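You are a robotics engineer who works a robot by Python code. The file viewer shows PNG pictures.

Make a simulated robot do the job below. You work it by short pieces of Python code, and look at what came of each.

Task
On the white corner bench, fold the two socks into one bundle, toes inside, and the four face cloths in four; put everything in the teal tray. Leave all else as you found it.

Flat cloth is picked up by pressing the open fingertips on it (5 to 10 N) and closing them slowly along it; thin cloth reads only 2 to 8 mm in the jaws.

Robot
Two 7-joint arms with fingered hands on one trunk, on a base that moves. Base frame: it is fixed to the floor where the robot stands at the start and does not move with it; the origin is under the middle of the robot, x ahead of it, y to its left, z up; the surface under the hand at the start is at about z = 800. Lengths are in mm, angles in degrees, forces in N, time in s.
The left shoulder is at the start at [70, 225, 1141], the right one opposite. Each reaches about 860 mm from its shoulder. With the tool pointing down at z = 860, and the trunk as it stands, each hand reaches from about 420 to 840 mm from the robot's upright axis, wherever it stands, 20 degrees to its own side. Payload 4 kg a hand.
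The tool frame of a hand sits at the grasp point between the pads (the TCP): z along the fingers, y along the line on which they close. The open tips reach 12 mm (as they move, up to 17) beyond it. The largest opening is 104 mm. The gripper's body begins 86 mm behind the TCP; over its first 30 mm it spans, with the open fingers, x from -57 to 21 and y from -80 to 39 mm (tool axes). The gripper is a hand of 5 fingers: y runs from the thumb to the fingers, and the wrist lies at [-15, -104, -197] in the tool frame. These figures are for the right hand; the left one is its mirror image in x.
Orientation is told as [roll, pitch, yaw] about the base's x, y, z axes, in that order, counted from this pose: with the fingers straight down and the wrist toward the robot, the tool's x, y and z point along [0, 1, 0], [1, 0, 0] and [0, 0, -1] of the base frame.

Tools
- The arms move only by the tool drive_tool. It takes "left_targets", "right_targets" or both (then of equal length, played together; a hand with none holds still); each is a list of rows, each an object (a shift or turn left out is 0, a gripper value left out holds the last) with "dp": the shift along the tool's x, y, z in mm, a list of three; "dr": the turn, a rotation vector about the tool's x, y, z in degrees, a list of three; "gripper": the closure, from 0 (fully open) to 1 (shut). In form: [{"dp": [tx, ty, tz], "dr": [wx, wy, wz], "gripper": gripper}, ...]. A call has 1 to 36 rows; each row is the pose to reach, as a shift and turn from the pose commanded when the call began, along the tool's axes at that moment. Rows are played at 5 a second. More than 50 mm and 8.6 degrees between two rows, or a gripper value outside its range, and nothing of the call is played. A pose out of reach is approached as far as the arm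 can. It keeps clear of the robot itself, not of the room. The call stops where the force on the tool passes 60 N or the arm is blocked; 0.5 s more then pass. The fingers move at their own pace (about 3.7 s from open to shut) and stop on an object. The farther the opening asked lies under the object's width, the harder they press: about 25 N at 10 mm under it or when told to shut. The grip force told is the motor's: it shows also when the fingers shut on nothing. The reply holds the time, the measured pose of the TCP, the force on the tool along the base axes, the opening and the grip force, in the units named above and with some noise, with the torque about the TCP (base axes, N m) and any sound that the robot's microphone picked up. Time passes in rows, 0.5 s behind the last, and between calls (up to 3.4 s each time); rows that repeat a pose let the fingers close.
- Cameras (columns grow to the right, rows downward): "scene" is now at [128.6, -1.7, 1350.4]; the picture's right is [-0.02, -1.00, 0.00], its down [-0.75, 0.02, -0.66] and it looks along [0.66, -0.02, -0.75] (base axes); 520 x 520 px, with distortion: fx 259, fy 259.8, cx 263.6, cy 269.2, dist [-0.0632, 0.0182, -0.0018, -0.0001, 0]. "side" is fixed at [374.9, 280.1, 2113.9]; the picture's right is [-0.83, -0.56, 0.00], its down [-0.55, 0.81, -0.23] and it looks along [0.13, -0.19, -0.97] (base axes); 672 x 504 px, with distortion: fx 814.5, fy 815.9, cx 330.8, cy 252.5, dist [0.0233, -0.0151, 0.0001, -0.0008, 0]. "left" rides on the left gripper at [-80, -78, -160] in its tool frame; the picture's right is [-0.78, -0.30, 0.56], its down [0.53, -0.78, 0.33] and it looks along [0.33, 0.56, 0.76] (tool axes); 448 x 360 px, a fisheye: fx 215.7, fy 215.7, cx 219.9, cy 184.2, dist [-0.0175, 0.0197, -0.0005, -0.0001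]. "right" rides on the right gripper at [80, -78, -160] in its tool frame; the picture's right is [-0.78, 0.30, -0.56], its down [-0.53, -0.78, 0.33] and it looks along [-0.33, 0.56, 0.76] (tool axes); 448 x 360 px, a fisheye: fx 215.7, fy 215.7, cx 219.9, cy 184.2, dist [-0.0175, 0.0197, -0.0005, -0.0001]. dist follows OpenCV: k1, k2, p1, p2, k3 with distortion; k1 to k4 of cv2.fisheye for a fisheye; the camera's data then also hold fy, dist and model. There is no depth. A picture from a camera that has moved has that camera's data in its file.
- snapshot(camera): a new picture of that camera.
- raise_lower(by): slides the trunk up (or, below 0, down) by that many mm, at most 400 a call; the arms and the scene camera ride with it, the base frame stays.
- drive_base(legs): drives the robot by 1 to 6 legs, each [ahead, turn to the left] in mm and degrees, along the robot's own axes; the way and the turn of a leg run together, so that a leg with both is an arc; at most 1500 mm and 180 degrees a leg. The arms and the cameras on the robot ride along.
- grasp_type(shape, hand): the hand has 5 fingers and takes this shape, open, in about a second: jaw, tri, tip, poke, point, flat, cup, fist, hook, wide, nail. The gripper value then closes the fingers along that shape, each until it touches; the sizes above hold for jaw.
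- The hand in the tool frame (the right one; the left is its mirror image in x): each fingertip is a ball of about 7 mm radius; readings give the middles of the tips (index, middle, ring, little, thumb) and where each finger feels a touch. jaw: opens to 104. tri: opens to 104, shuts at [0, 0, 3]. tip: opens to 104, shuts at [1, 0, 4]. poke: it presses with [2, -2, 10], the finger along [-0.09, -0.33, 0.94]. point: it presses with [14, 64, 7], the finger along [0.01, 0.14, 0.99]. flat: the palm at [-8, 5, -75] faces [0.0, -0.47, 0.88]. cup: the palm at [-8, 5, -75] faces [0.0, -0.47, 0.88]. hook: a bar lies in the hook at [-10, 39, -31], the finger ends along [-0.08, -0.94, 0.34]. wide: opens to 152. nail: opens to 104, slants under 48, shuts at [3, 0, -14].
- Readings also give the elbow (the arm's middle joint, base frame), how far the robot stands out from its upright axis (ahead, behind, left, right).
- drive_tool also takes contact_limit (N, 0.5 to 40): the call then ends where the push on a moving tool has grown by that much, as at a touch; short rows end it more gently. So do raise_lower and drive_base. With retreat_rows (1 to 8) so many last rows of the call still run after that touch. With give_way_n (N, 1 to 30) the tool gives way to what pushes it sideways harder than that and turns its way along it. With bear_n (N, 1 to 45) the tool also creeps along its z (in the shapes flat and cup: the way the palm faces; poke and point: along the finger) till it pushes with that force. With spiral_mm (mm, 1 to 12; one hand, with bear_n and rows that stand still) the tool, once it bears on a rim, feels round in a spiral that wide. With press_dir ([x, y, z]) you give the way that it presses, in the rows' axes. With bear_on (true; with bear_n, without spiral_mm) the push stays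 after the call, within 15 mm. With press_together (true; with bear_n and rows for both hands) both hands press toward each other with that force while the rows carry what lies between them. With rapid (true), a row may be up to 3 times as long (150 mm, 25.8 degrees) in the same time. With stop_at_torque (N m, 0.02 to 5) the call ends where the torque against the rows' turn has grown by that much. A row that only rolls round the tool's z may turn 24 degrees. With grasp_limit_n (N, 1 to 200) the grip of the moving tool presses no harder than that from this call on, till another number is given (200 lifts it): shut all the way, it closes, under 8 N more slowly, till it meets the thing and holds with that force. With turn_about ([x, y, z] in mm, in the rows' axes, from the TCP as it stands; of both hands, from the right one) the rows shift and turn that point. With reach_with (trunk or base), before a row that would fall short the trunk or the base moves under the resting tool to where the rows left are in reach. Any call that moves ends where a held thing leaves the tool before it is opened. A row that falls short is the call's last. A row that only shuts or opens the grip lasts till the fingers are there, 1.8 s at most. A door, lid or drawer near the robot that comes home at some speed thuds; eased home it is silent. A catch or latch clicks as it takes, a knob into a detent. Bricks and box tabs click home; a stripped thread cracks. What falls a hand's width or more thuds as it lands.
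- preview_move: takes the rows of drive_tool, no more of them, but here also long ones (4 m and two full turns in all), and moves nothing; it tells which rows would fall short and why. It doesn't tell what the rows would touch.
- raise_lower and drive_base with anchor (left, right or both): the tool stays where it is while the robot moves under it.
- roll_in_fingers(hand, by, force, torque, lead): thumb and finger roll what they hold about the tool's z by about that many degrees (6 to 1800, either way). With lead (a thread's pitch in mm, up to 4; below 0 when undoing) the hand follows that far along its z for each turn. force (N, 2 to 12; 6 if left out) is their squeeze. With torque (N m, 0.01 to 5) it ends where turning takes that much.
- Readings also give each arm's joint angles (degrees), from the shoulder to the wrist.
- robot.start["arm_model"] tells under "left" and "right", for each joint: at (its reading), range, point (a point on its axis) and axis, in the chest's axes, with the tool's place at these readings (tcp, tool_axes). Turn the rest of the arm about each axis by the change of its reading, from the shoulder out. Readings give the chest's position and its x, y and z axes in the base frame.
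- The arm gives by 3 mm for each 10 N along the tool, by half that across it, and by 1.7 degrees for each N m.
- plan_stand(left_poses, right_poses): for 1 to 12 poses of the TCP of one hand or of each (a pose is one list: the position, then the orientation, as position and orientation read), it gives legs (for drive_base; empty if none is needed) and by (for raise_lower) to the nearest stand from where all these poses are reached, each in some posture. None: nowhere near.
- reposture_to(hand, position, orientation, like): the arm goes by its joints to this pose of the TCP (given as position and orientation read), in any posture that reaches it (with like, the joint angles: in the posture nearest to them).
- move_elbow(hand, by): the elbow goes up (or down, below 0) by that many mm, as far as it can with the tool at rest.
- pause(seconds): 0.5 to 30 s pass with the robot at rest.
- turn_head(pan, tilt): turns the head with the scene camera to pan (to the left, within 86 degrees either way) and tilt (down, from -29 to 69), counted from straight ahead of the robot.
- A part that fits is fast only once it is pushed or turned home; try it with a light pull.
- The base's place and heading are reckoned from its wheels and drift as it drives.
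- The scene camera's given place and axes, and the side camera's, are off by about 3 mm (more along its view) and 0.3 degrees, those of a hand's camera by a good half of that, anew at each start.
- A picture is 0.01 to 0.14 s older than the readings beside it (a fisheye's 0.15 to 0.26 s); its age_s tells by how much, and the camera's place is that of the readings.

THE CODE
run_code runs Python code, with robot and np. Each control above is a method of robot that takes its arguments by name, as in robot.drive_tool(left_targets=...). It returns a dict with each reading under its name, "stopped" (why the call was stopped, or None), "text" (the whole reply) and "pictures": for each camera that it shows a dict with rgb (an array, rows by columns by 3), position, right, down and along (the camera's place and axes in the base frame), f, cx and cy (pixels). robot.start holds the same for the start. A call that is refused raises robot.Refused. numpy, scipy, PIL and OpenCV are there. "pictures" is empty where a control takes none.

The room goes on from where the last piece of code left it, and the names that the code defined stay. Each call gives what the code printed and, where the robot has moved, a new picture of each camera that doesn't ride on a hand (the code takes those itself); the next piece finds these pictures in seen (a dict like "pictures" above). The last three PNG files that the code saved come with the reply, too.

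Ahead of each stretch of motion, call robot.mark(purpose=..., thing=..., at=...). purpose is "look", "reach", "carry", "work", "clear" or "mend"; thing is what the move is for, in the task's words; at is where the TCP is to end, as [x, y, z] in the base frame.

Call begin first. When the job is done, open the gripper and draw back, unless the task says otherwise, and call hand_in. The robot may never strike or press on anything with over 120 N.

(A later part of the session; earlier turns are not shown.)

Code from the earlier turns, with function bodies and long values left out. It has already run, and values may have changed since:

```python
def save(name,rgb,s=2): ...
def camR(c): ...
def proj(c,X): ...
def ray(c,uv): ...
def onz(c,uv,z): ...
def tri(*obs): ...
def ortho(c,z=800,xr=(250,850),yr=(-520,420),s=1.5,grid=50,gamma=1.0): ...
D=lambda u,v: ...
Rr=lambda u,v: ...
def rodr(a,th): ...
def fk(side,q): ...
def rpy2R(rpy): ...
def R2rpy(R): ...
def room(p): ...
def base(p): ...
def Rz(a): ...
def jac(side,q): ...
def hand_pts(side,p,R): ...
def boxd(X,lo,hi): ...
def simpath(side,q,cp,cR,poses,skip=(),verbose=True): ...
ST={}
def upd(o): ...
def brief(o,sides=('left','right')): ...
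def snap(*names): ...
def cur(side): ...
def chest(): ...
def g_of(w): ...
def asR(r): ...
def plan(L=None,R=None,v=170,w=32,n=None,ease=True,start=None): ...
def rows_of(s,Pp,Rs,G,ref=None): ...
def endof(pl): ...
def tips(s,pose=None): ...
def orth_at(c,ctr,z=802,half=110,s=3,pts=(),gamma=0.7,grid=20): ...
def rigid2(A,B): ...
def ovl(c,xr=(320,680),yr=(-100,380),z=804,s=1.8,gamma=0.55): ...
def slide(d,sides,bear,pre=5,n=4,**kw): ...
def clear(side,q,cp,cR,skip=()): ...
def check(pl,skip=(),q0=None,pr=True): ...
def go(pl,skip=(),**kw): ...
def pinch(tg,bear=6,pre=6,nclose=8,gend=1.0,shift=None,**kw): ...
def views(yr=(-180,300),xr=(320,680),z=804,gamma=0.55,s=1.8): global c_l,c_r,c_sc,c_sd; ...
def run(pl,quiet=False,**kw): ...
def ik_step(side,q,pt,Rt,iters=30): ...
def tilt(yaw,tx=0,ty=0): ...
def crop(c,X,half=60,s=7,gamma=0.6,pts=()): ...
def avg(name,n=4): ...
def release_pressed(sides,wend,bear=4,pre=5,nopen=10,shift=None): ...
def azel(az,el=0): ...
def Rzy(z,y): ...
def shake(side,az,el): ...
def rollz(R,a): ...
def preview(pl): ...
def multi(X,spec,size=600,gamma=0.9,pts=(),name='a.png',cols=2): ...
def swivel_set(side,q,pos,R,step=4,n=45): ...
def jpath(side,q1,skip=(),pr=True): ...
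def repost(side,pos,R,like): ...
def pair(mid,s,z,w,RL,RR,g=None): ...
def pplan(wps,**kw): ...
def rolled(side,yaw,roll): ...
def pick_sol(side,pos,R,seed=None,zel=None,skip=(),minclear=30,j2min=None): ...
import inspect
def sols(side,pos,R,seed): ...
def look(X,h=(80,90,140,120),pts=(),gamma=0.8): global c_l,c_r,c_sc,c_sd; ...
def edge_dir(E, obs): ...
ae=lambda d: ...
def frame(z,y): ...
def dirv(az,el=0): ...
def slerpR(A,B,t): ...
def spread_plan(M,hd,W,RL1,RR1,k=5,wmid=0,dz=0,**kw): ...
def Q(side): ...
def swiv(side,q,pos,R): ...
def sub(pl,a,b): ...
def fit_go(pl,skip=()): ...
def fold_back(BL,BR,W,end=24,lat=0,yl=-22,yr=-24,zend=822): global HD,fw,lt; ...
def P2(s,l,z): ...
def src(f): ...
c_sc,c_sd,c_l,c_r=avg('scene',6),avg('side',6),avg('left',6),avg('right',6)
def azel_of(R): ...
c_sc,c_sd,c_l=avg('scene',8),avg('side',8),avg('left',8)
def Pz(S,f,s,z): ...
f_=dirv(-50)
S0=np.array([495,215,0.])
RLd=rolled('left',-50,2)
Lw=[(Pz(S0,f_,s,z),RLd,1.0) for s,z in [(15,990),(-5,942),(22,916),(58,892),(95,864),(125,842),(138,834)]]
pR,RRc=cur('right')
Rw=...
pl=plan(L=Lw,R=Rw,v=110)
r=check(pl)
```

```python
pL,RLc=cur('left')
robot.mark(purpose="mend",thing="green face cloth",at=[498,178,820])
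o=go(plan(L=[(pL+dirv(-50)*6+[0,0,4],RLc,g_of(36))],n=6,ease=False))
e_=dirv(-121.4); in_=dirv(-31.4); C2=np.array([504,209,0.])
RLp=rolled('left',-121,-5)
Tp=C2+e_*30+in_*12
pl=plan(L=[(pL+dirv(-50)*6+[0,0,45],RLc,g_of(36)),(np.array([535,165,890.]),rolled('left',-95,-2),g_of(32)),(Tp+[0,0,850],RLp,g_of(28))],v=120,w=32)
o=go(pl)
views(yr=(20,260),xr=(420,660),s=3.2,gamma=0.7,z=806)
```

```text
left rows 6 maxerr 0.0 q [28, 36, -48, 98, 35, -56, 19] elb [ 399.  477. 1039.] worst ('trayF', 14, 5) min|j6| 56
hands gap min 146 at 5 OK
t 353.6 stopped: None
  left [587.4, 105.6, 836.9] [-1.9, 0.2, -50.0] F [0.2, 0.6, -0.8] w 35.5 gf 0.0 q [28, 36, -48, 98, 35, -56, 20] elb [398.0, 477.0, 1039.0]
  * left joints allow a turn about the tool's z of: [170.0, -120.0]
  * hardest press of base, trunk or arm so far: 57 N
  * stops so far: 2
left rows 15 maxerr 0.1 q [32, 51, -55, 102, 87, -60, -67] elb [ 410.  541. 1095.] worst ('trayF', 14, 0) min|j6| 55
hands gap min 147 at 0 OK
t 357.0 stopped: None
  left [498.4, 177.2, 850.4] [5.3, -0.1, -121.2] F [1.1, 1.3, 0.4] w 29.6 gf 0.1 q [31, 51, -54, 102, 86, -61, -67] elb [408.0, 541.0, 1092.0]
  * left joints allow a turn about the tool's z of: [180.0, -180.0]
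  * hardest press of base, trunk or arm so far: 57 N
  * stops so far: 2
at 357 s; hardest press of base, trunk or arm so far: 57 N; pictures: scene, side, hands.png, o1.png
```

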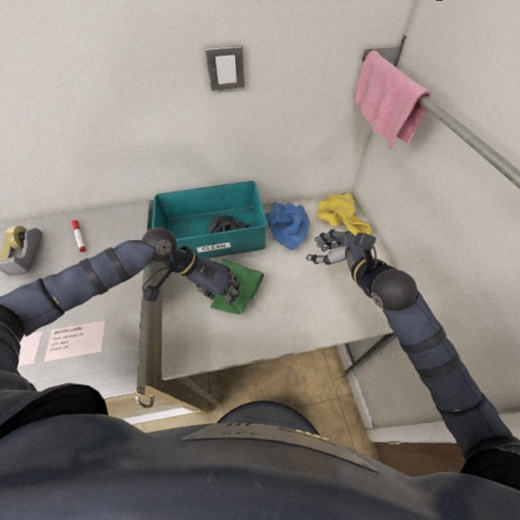

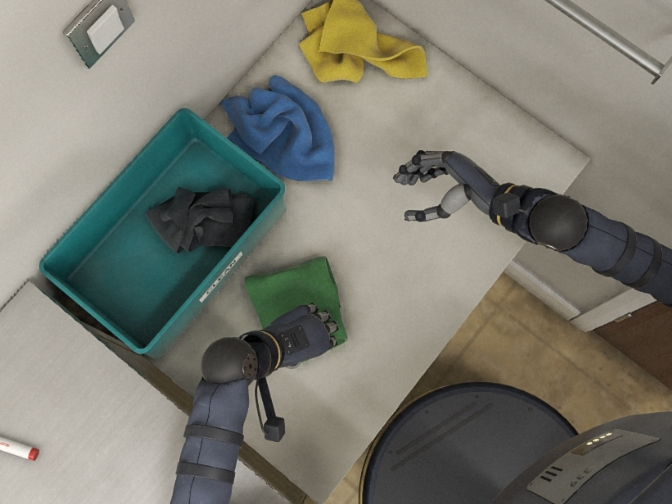

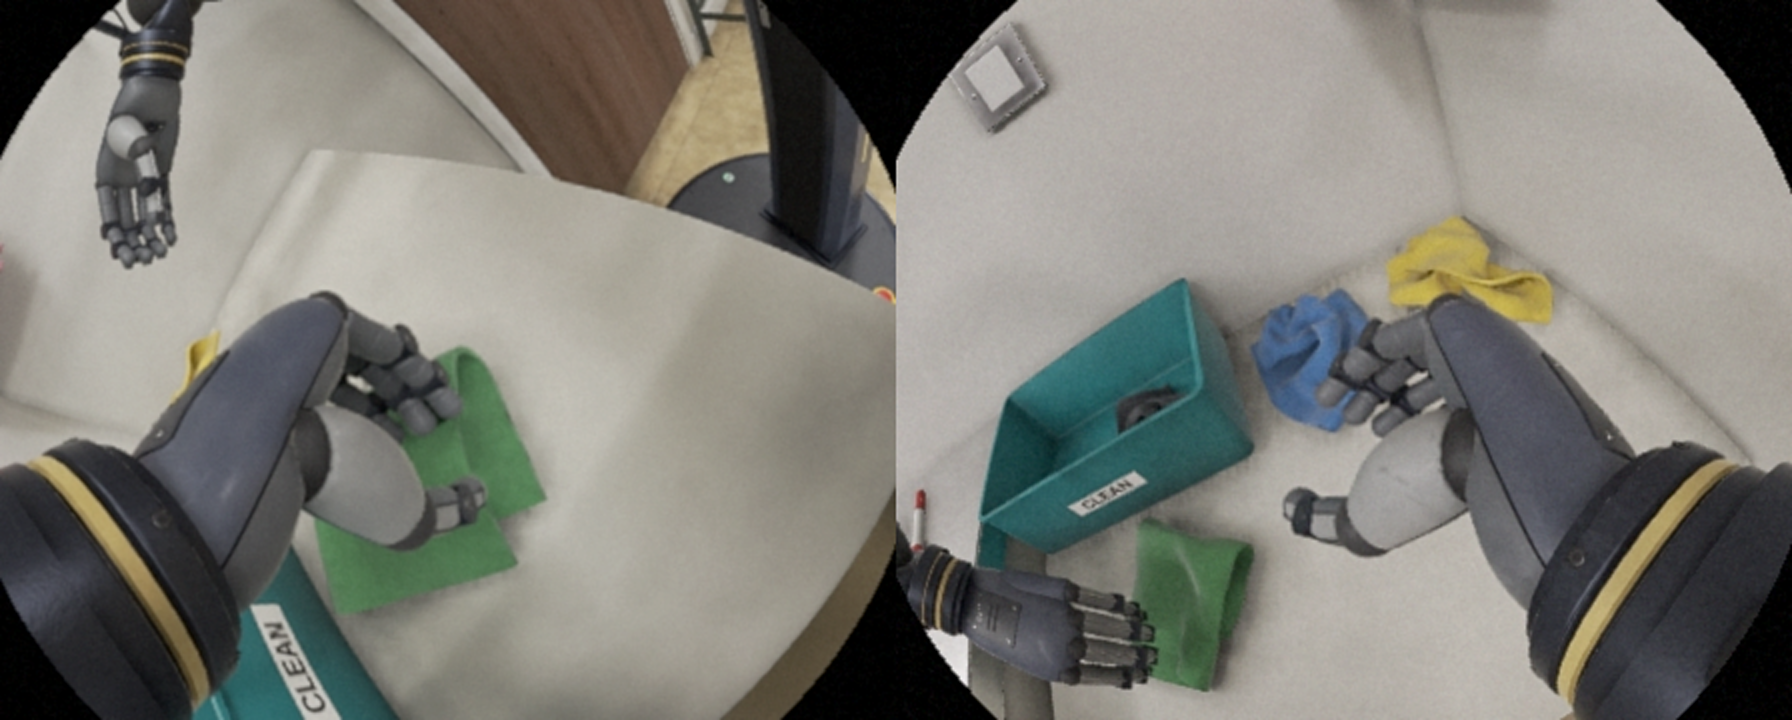

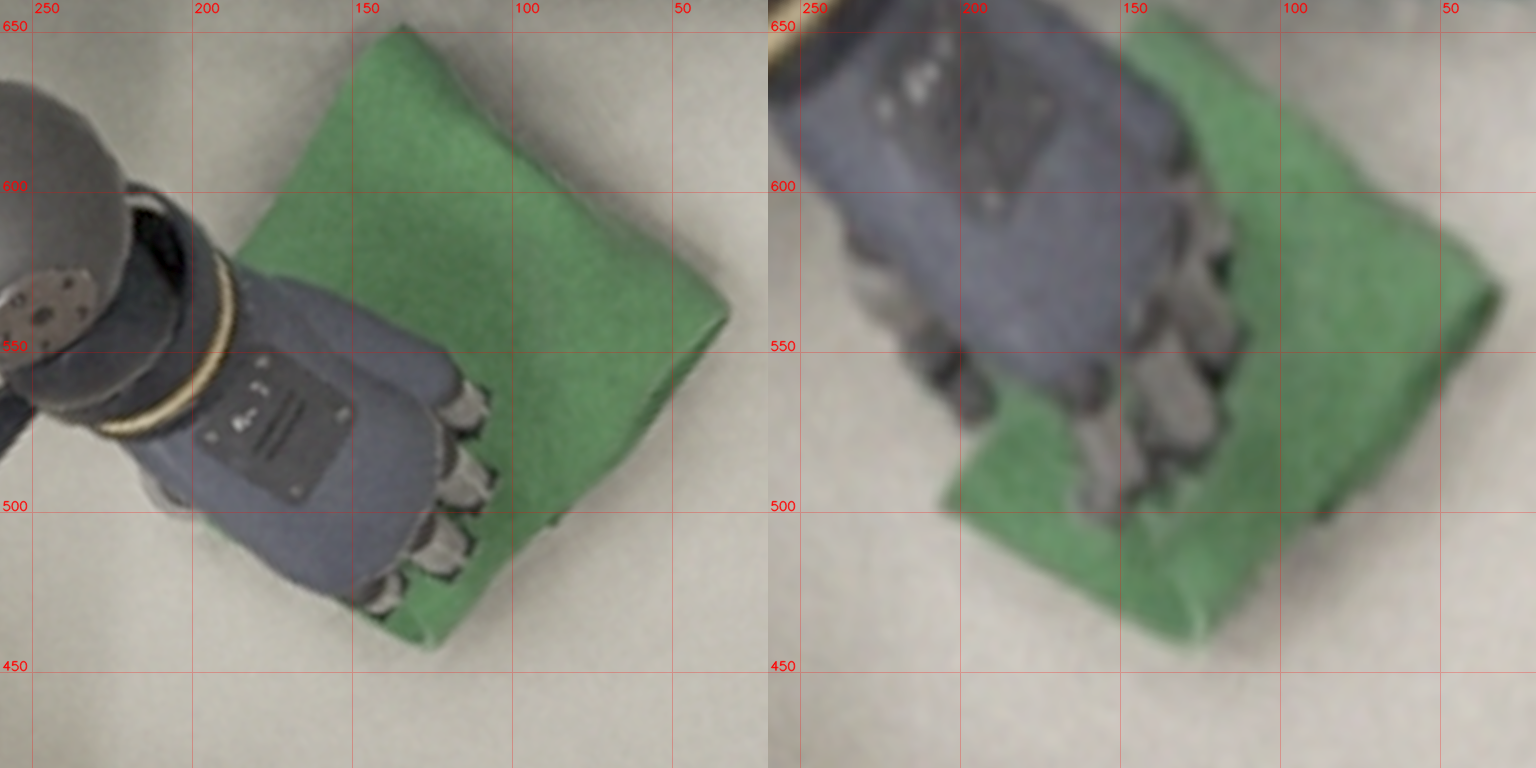

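```python
C2n,r_=tri((c_sc,(210.5,307.3)),(c_l,(272.5,249.5))); print(C2n,r_)
C2=np.array([503.5,208,0.]); e_=dirv(-120); in_=dirv(-30)
Tp=C2+e_*37+in_*12
o=go(plan(L=[(Tp+[0,0,824],RLp,g_of(41))],n=4))
o=pinch({'left':Tp+[0,0,818]},bear=7,pre=5,shift={'left':16},grasp_limit_n=14)
look(Tp+[0,0,810],h=(40,60,90,60),gamma=0.7)
```

```text
[505.2 206.6 796.2] [0.2, 0.5]
left rows 4 maxerr 0.1 q [30, 48, -55, 99, 85, -59, -69] elb [ 405.  531. 1080.] worst ('counter', 79, 3) min|j6| 59
hands gap min 192 at 0 OK
t 358.1 stopped: None
  left [496.0, 169.6, 823.9] [4.7, -0.3, -121.1] F [-0.1, 1.1, 0.9] w 40.3 gf 0.0 q [31, 49, -56, 98, 86, -59, -69] elb [408.0, 530.0, 1083.0]
  * left joints allow a turn about the tool's z of: [180.0, -170.0]
  * hardest press of base, trunk or arm so far: 57 N
  * stops so far: 2
t 362.4 stopped: None
  left [488.5, 156.8, 813.6] [5.0, 0.1, -120.6] F [1.4, 3.1, 6.8] w 12.6 gf 14.4 q [31, 47, -57, 98, 83, -58, -67] elb [407.0, 521.0, 1074.0]
  * left joints allow a turn about the tool's z of: [180.0, -160.0]
  * hardest press of base, trunk or arm so far: 57 N
  * stops so far: 2
at 362 s; hardest press of base, trunk or arm so far: 57 N; pictures: scene, side, a.png
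```

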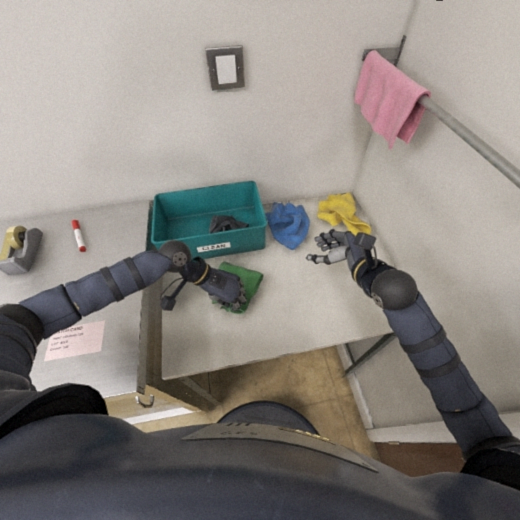

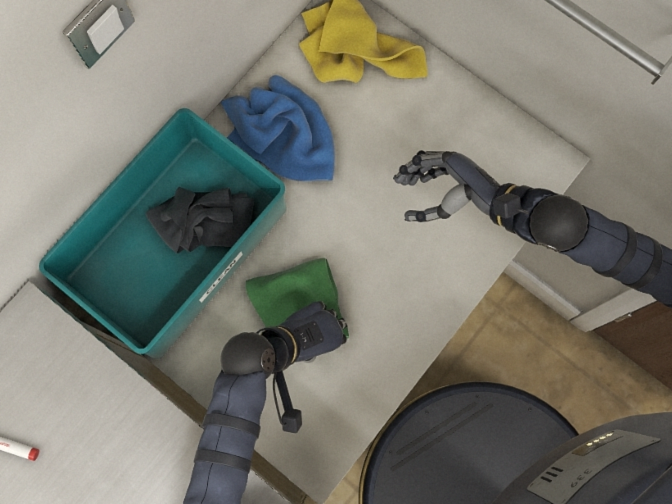

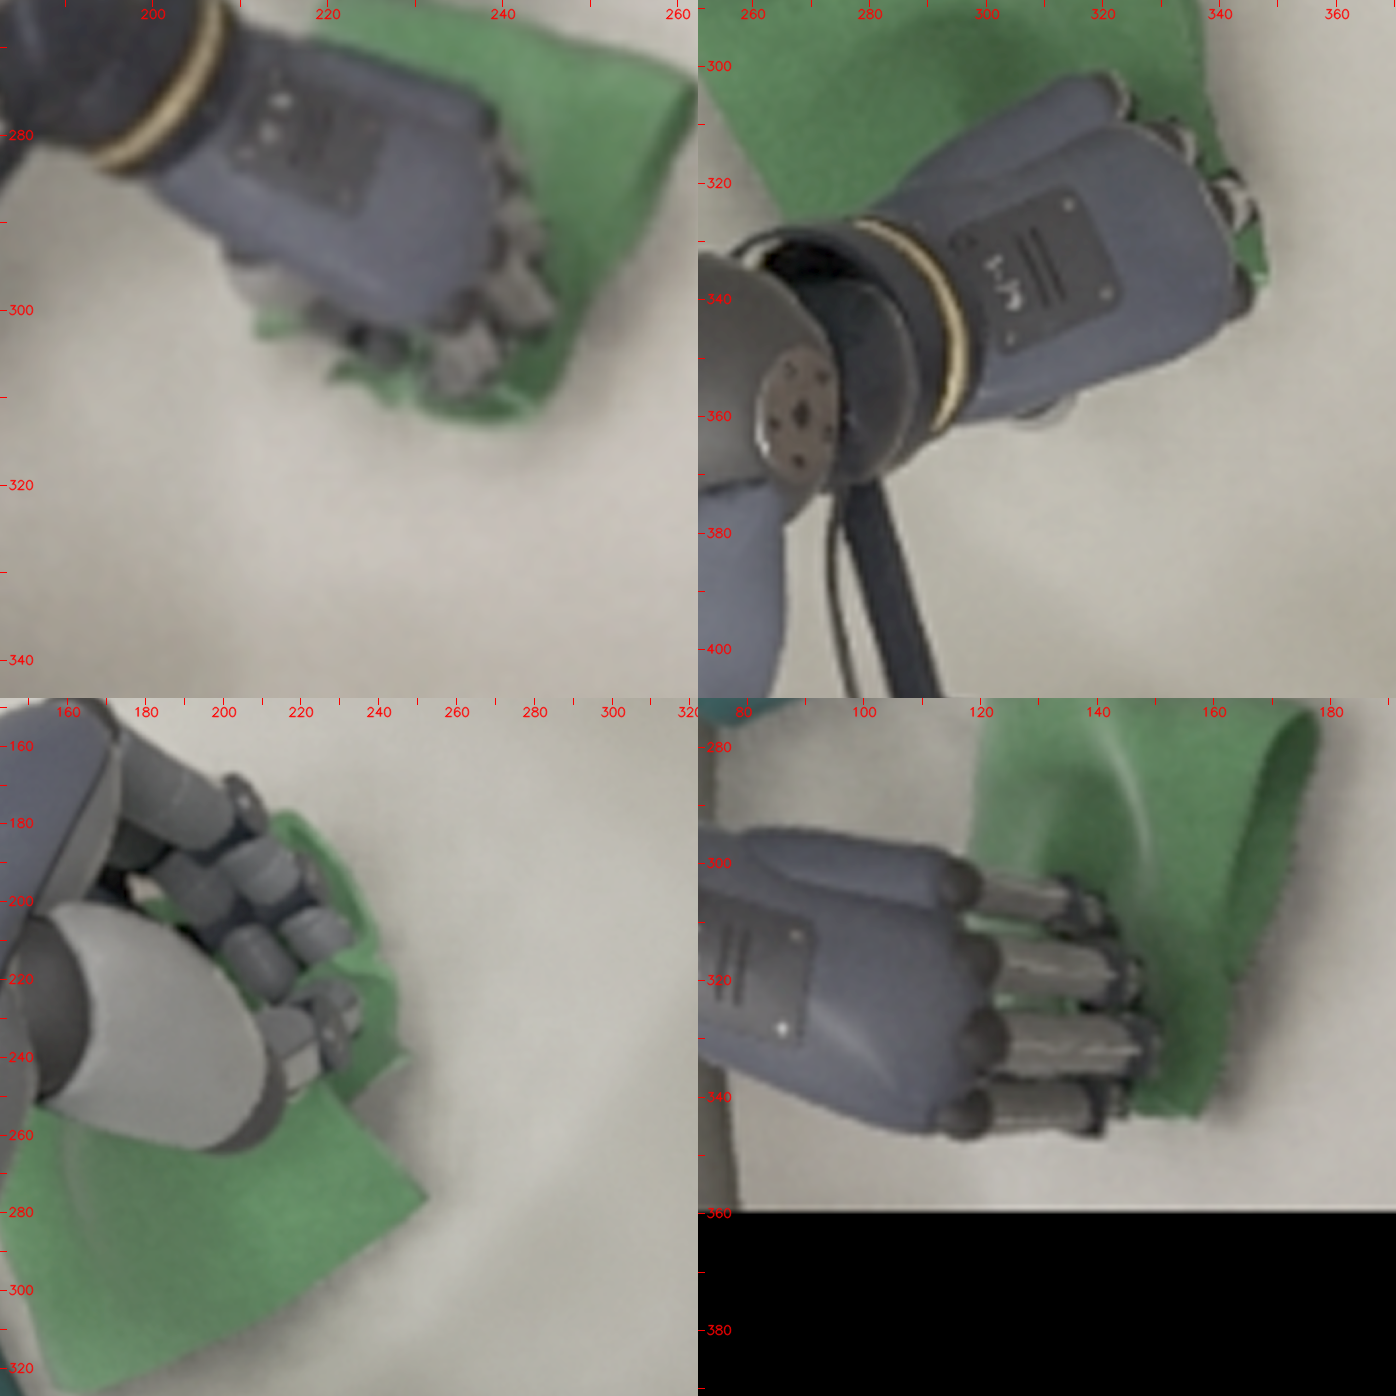

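```python
pL,RLc=cur('left')
robot.mark(purpose="mend",thing="green face cloth",at=[530,160,1165])
pl=plan(L=[(pL+[5,0,110],rolled('left',-110,5),1.0),(np.array([520,160,1060.]),rolled('left',-70,28),1.0),(np.array([530,160,1165.]),rolled('left',-32,45),1.0)],v=150,w=30)
o=go(pl)
```

```text
left rows 20 maxerr 0.2 q [45, 73, -35, 125, 92, -51, 53] elb [ 400.  616. 1209.] worst ('counter', 81, 0) min|j6| 51
hands gap min 160 at 4 OK
t 366.8 stopped: None
  left [530.5, 158.5, 1161.5] [-45.0, 0.3, -32.0] F [1.0, 1.8, -0.6] w 3.7 gf 14.2 q [45, 72, -35, 125, 92, -51, 53] elb [402.0, 614.0, 1206.0]
  * left joints allow a turn about the tool's z of: [200.0, -170.0]
  * hardest press of base, trunk or arm so far: 57 N
  * stops so far: 2
at 367 s; hardest press of base, trunk or arm so far: 57 N; pictures: scene, side
```

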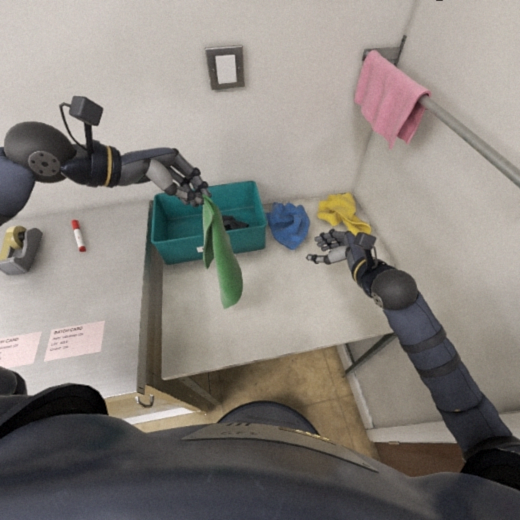

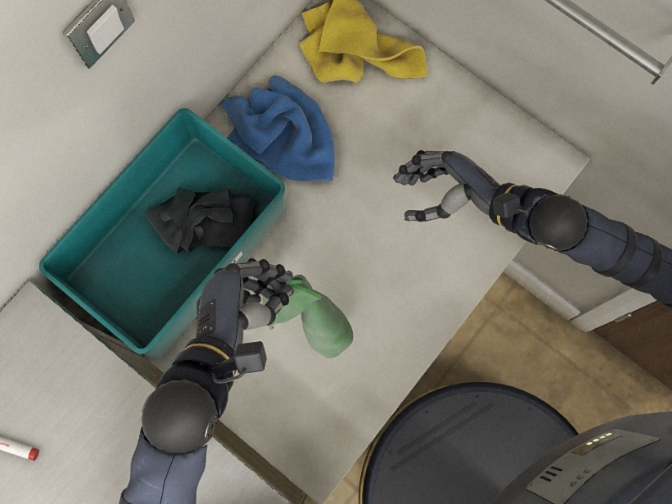

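```python
look([530,150,1010],h=(80,100,140,150),gamma=0.8)
```

```text
at 369 s; hardest press of base, trunk or arm so far: 57 N; pictures: a.png
```

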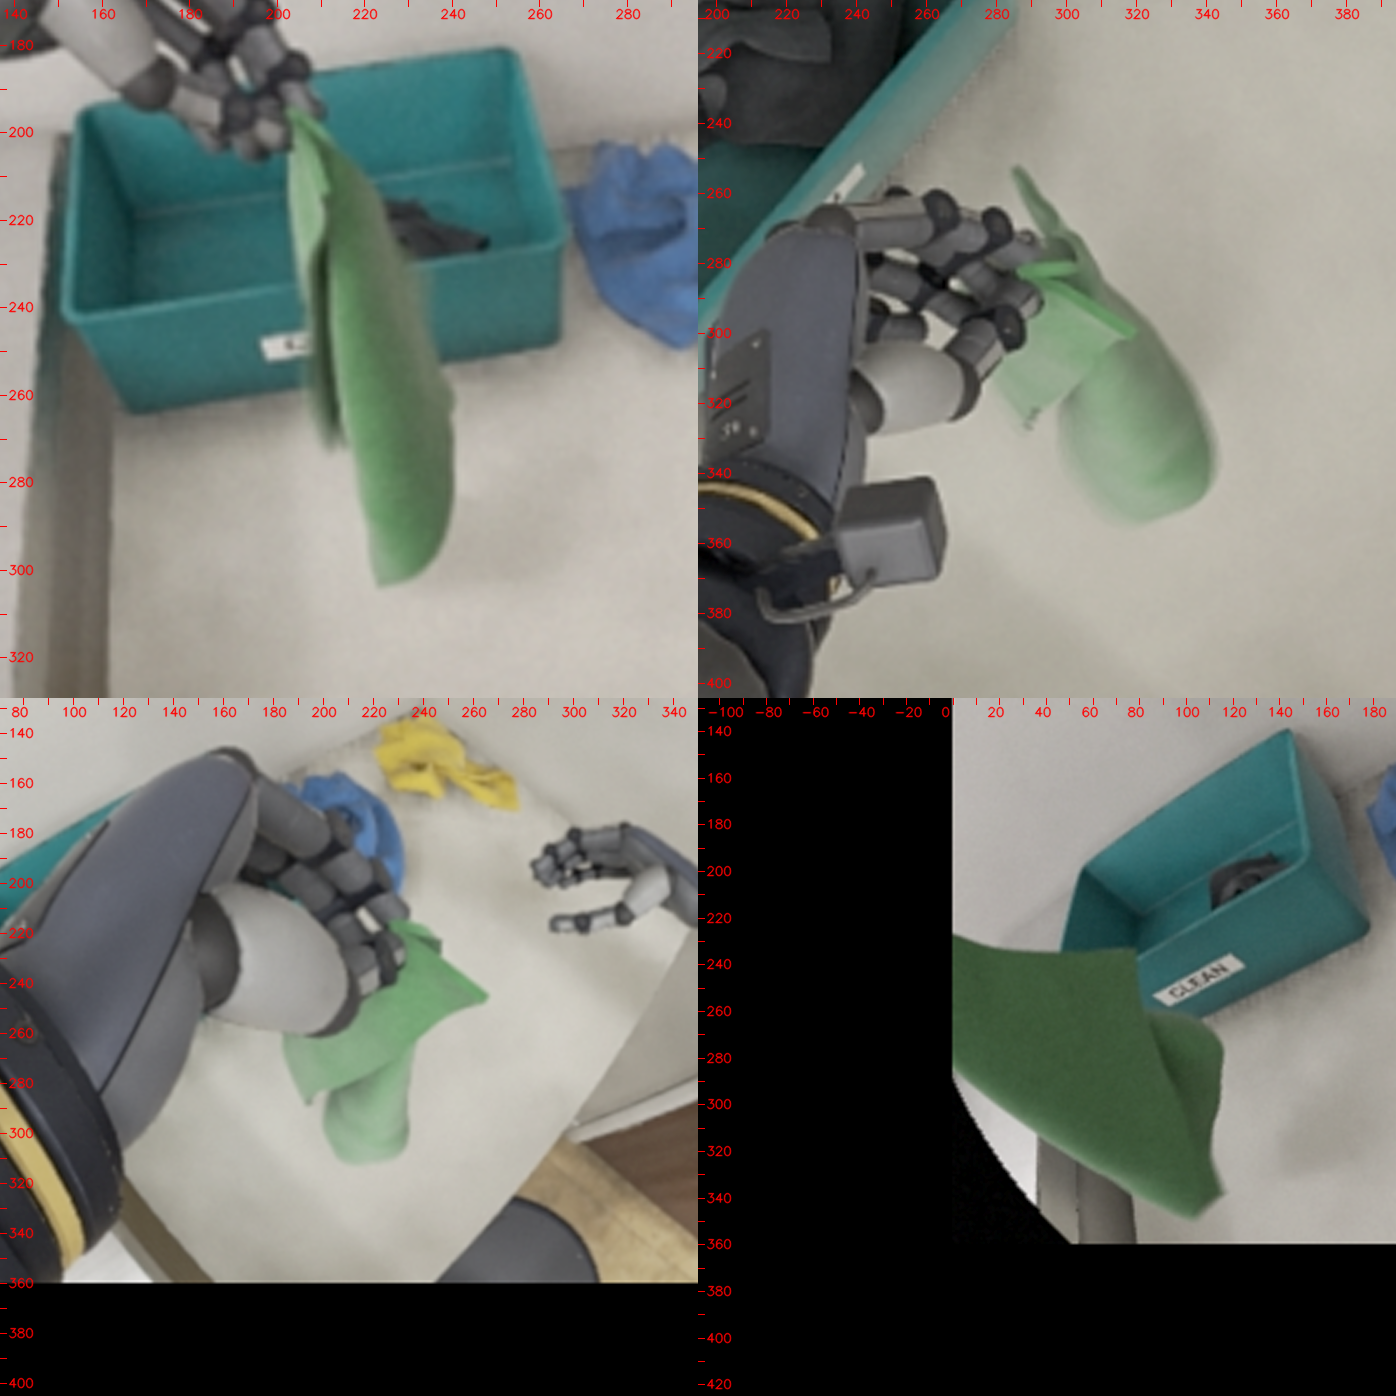

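```python
look([560,120,990],h=(60,60,110,90),gamma=0.8)
print(tri((c_sd,(287,253)),(c_r,(79,233))))
```

```text
(array([584.6,  93.2, 989.2]), [0.6, 0.7])
at 373 s; hardest press of base, trunk or arm so far: 57 N; pictures: a.png
```

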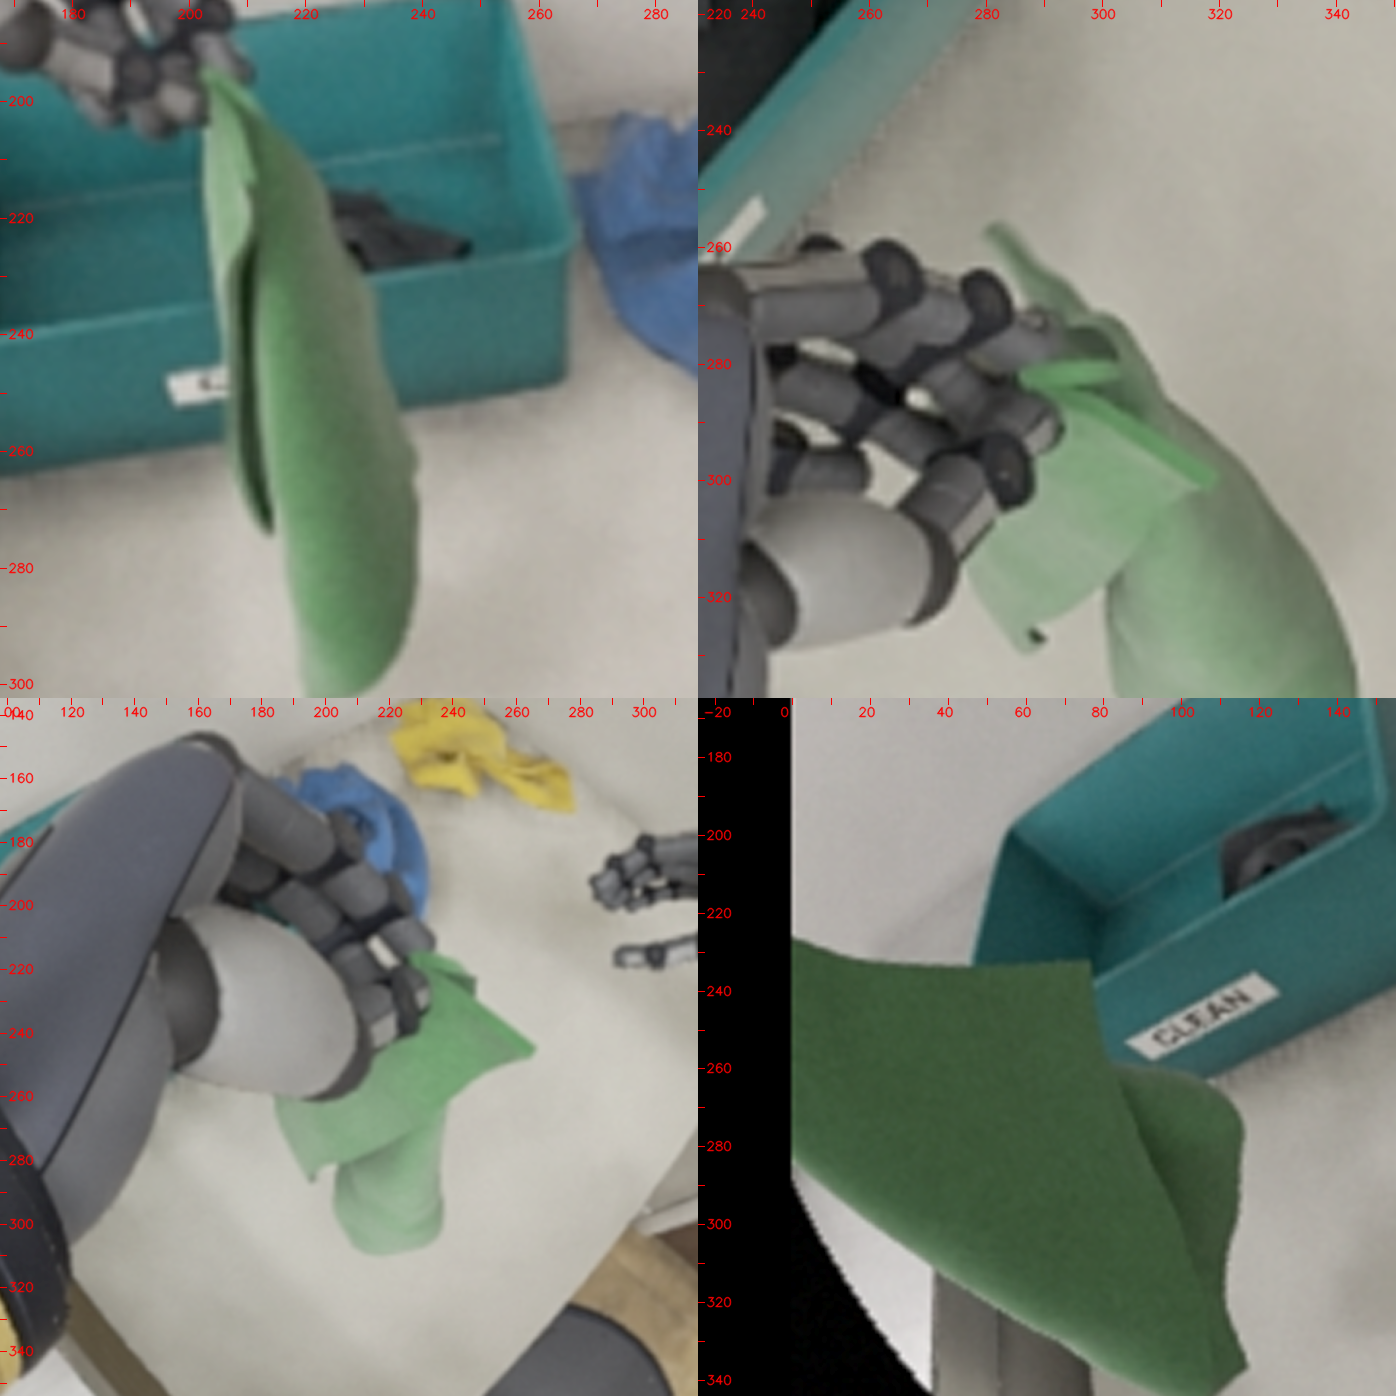

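```python
RR=shake('right',110,-12)
pl=plan(L=[(np.array([525,165,1163.]),rolled('left',-62,45),1.0),(np.array([520,172,1165.]),rolled('left',-90,45),1.0)],
        R=[(np.array([520,-30,995.]),shake('right',80,-28),g_of(36)),(np.array([518,28,1012.]),RR,g_of(34))],v=120,w=22)
r=check(pl)
if r['ok']:
    robot.mark(purpose="reach",thing="green face cloth, second corner",at=[500,100,1008])
    o=go(pl)
```

```text
left rows 18 maxerr 0.2 q [60, 46, -39, 89, 122, -97, -5] elb [ 482.  488. 1167.] worst ('wallB', 180, 17) min|j6| 51
right rows 18 maxerr 0.2 q [41, 18, -44, 68, 117, -67, -1] elb [ 177. -213. 1044.] worst ('wallR', -16, 7) min|j6| 34
hands gap min 154 at 17 NOT OK
at 373 s; hardest press of base, trunk or arm so far: 57 N; pictures: none, as the robot has not moved
```

```python
look([500,95,1000],h=(50,60,90,80),gamma=0.8)
```

```text
at 373 s; hardest press of base, trunk or arm so far: 57 N; pictures: a.png
```

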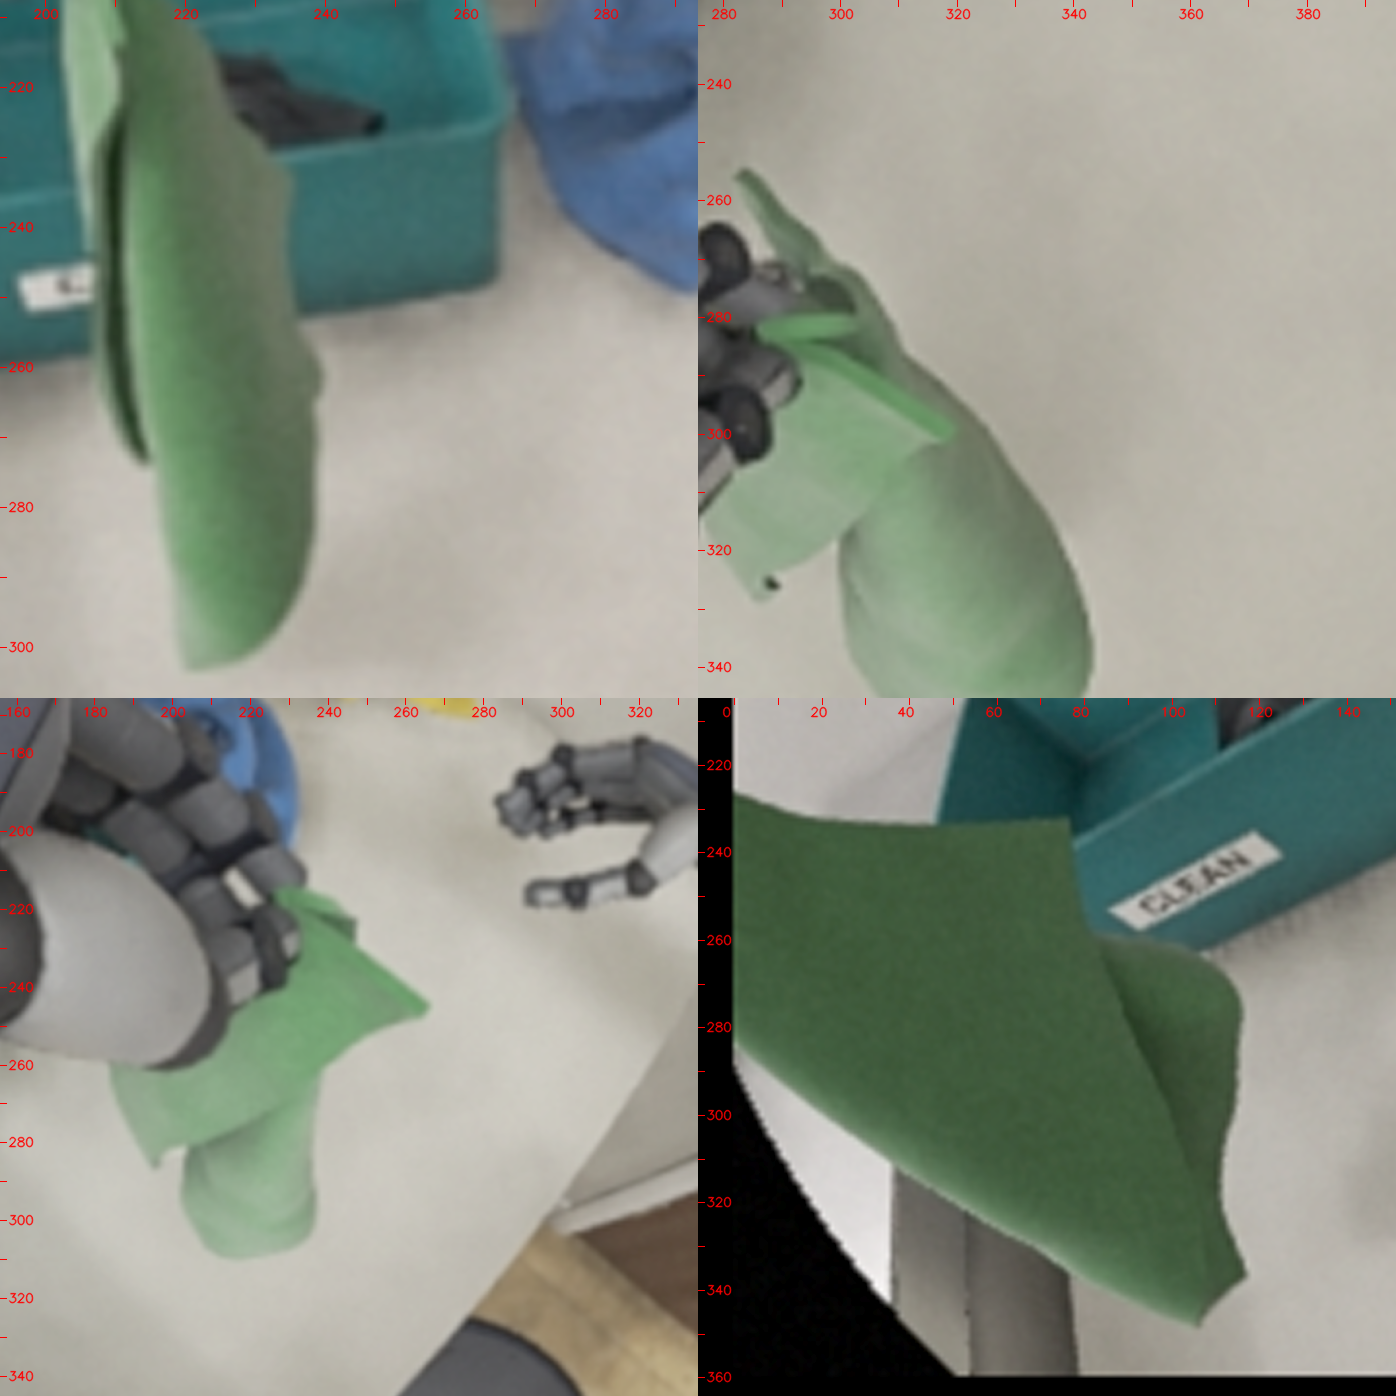

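```python
def rclear(pl,q,skip=()):
    cp,cR=chest(); q=np.array(q,float); worst=999; em=0
    for p,R in zip(pl['right'][0],pl['right'][1]):
        res=ik_step('right',q,cR.T@(p-cp),cR.T@R)
        q=res[0]; c=clear('right',q,cp,cR,skip)
        if c[0] in('wallR','brk','rail'): worst=min(worst,c[1])
    return worst
print(ik_step('right',Q('right'),*( (lambda cp,cR,p,R:(cR.T@(p-cp),cR.T@R))(*chest(),*cur('right')))))
def go_auto(pl,skip=(),want=30,**kw):
    if 'right' in pl and rclear(pl,Q('right'),skip)<want:
        p,R=cur('right'); z0=ST['right_elbow'][2]; y0=ST['right_elbow'][1]
        S=[(s,e) for s,e in swiv('right',Q('right'),p,R) if e[2]<z0 and e[1]>y0-1]
        zmin=min(S,key=lambda t:t[1][2]) if S else None
        S=[t for t in S if t[1][1]<=zmin[1][1]]; S.sort(key=lambda t:-t[1][2]); best=None
        for s,e in S:
            c=rclear(pl,s,skip)
            if best is None or c>best[0]: best=(c,e)
            if c>=want+10: best=(c,e); break
        print('elbow',best)
        if best and best[0]>5:
            o=robot.move_elbow(hand='right',by=float(best[1][2]-z0)); upd(o); brief(o,('right',))
    return go(pl,skip=skip,**kw)
pl=plan(L=[(np.array([525,165,1163.]),rolled('left',-62,45),1.0),(np.array([520,172,1165.]),rolled('left',-90,45),1.0)],
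        R=[(np.array([545,-15,995.]),shake('right',78,-28),g_of(36)),(np.array([518,28,1012.]),RR,g_of(34))],v=120,w=22)
print(rclear(pl,Q('right')))
robot.mark(purpose="reach",thing="green face cloth, second corner",at=[500,100,1008])
o=go_auto(pl,want=20)
```

```text
(array([  9.17494913,  26.0410151 , -28.52724621, 120.71924267,
        15.1009658 , -52.48094849,  82.70895074]), np.float64(0.0012404842230489062), np.float64(3.768222386111095e-05))
2
elbow (30, array([  13.68061613, -162.76746048,  964.70674416]))
t 373.9 stopped: None
  right [490.2, -75.6, 983.8] [54.9, 0.5, -44.5] F [-0.3, -3.3, -0.7] w 40.3 gf 0.1 q [7, 22, -24, 121, 16, -54, 76] elb [13.0, -171.0, 969.0]
  * hardest press of base, trunk or arm so far: 57 N
  * stops so far: 2
left rows 18 maxerr 0.2 q [60, 46, -39, 89, 122, -97, -5] elb [ 482.  489. 1168.] worst ('wallB', 180, 17) min|j6| 51
right rows 18 maxerr 0.1 q [39, 15, -38, 68, 112, -70, 0] elb [ 176. -200. 1034.] worst ('wallR', 22, 8) min|j6| 40
hands gap min 154 at 17 OK
t 378.1 stopped: None
  left [519.8, 172.3, 1165.3] [-45.3, -0.2, -90.3] F [0.8, 3.6, 0.1] w 1.9 gf 14.6 q [60, 46, -39, 89, 122, -97, -5] elb [482.0, 489.0, 1167.0]
  right [518.4, 27.8, 1012.9] [78.0, -0.2, 19.6] F [0.2, -2.9, 0.0] w 34.8 gf 0.1 q [38, 14, -36, 69, 110, -71, 1] elb [175.0, -194.9, 1030.0]
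  * left joints allow a turn about the tool's z of: [60.0, -170.0]
  * right joints allow a turn about the tool's z of: [130.0, -50.0]
  * hardest press of base, trunk or arm so far: 57 N
  * stops so far: 2
at 378 s; hardest press of base, trunk or arm so far: 57 N; pictures: scene, side
```

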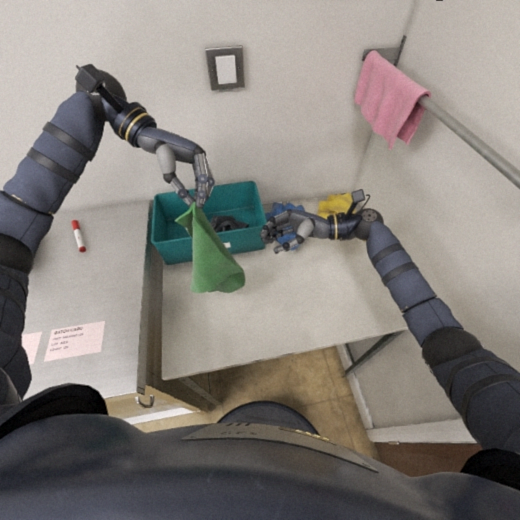

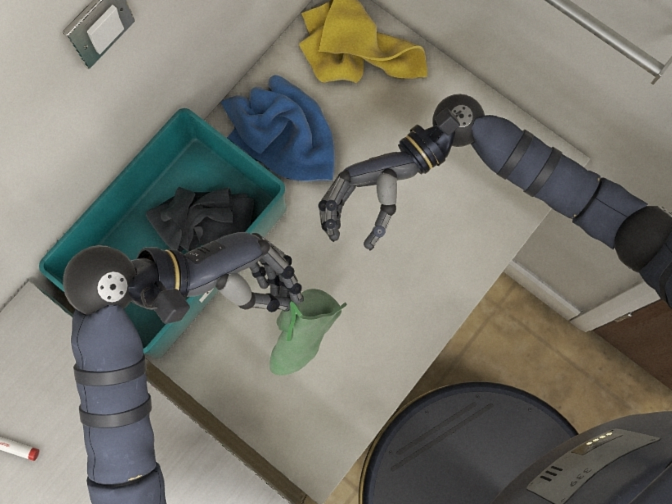

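```python
look([500,95,1000],h=(50,60,90,80),gamma=0.8)
```

```text
at 380 s; hardest press of base, trunk or arm so far: 57 N; pictures: a.png
```

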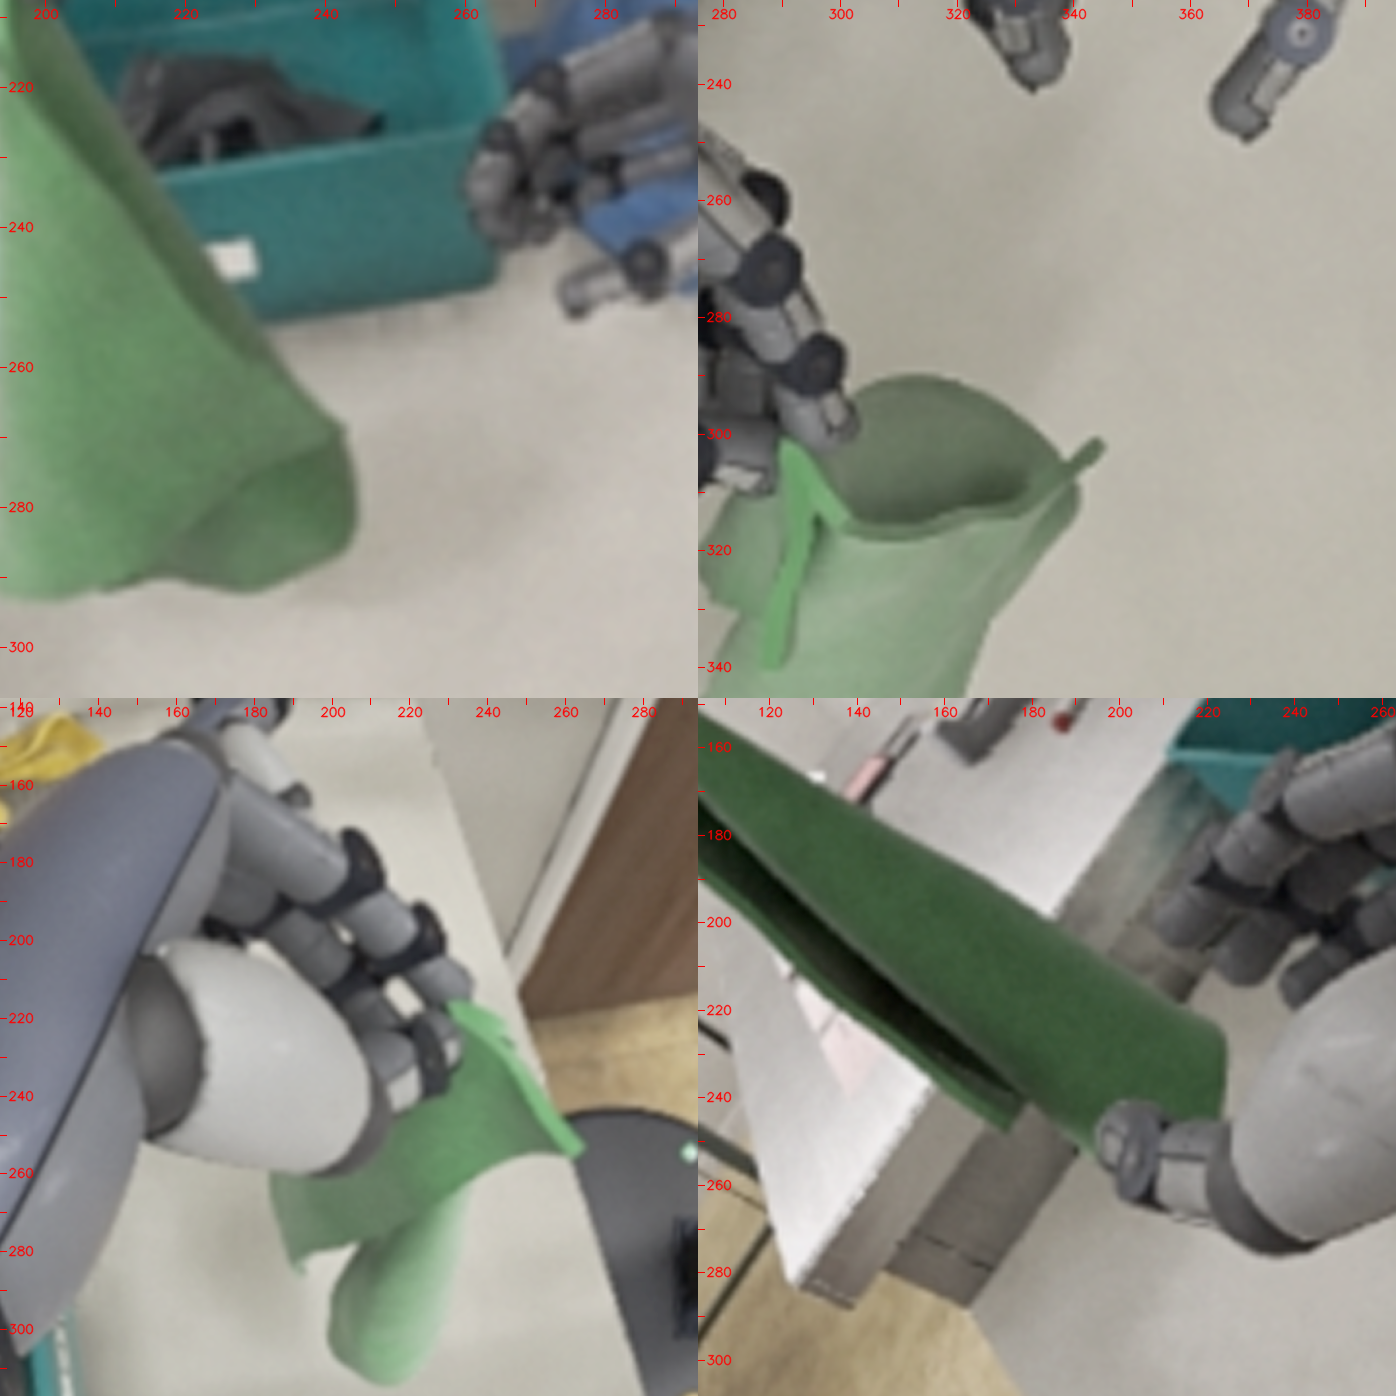

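```python
look([478,112,990],h=(30,40,0,55),gamma=0.8)
print(tri((c_sd,(344,302)),(c_r,(175,247)),(c_sc,(243,268))))
```

```text
(array([477.9, 104.3, 992.3]), [1.4, 1.7, 0.8])
at 380 s; hardest press of base, trunk or arm so far: 57 N; pictures: a.png
```

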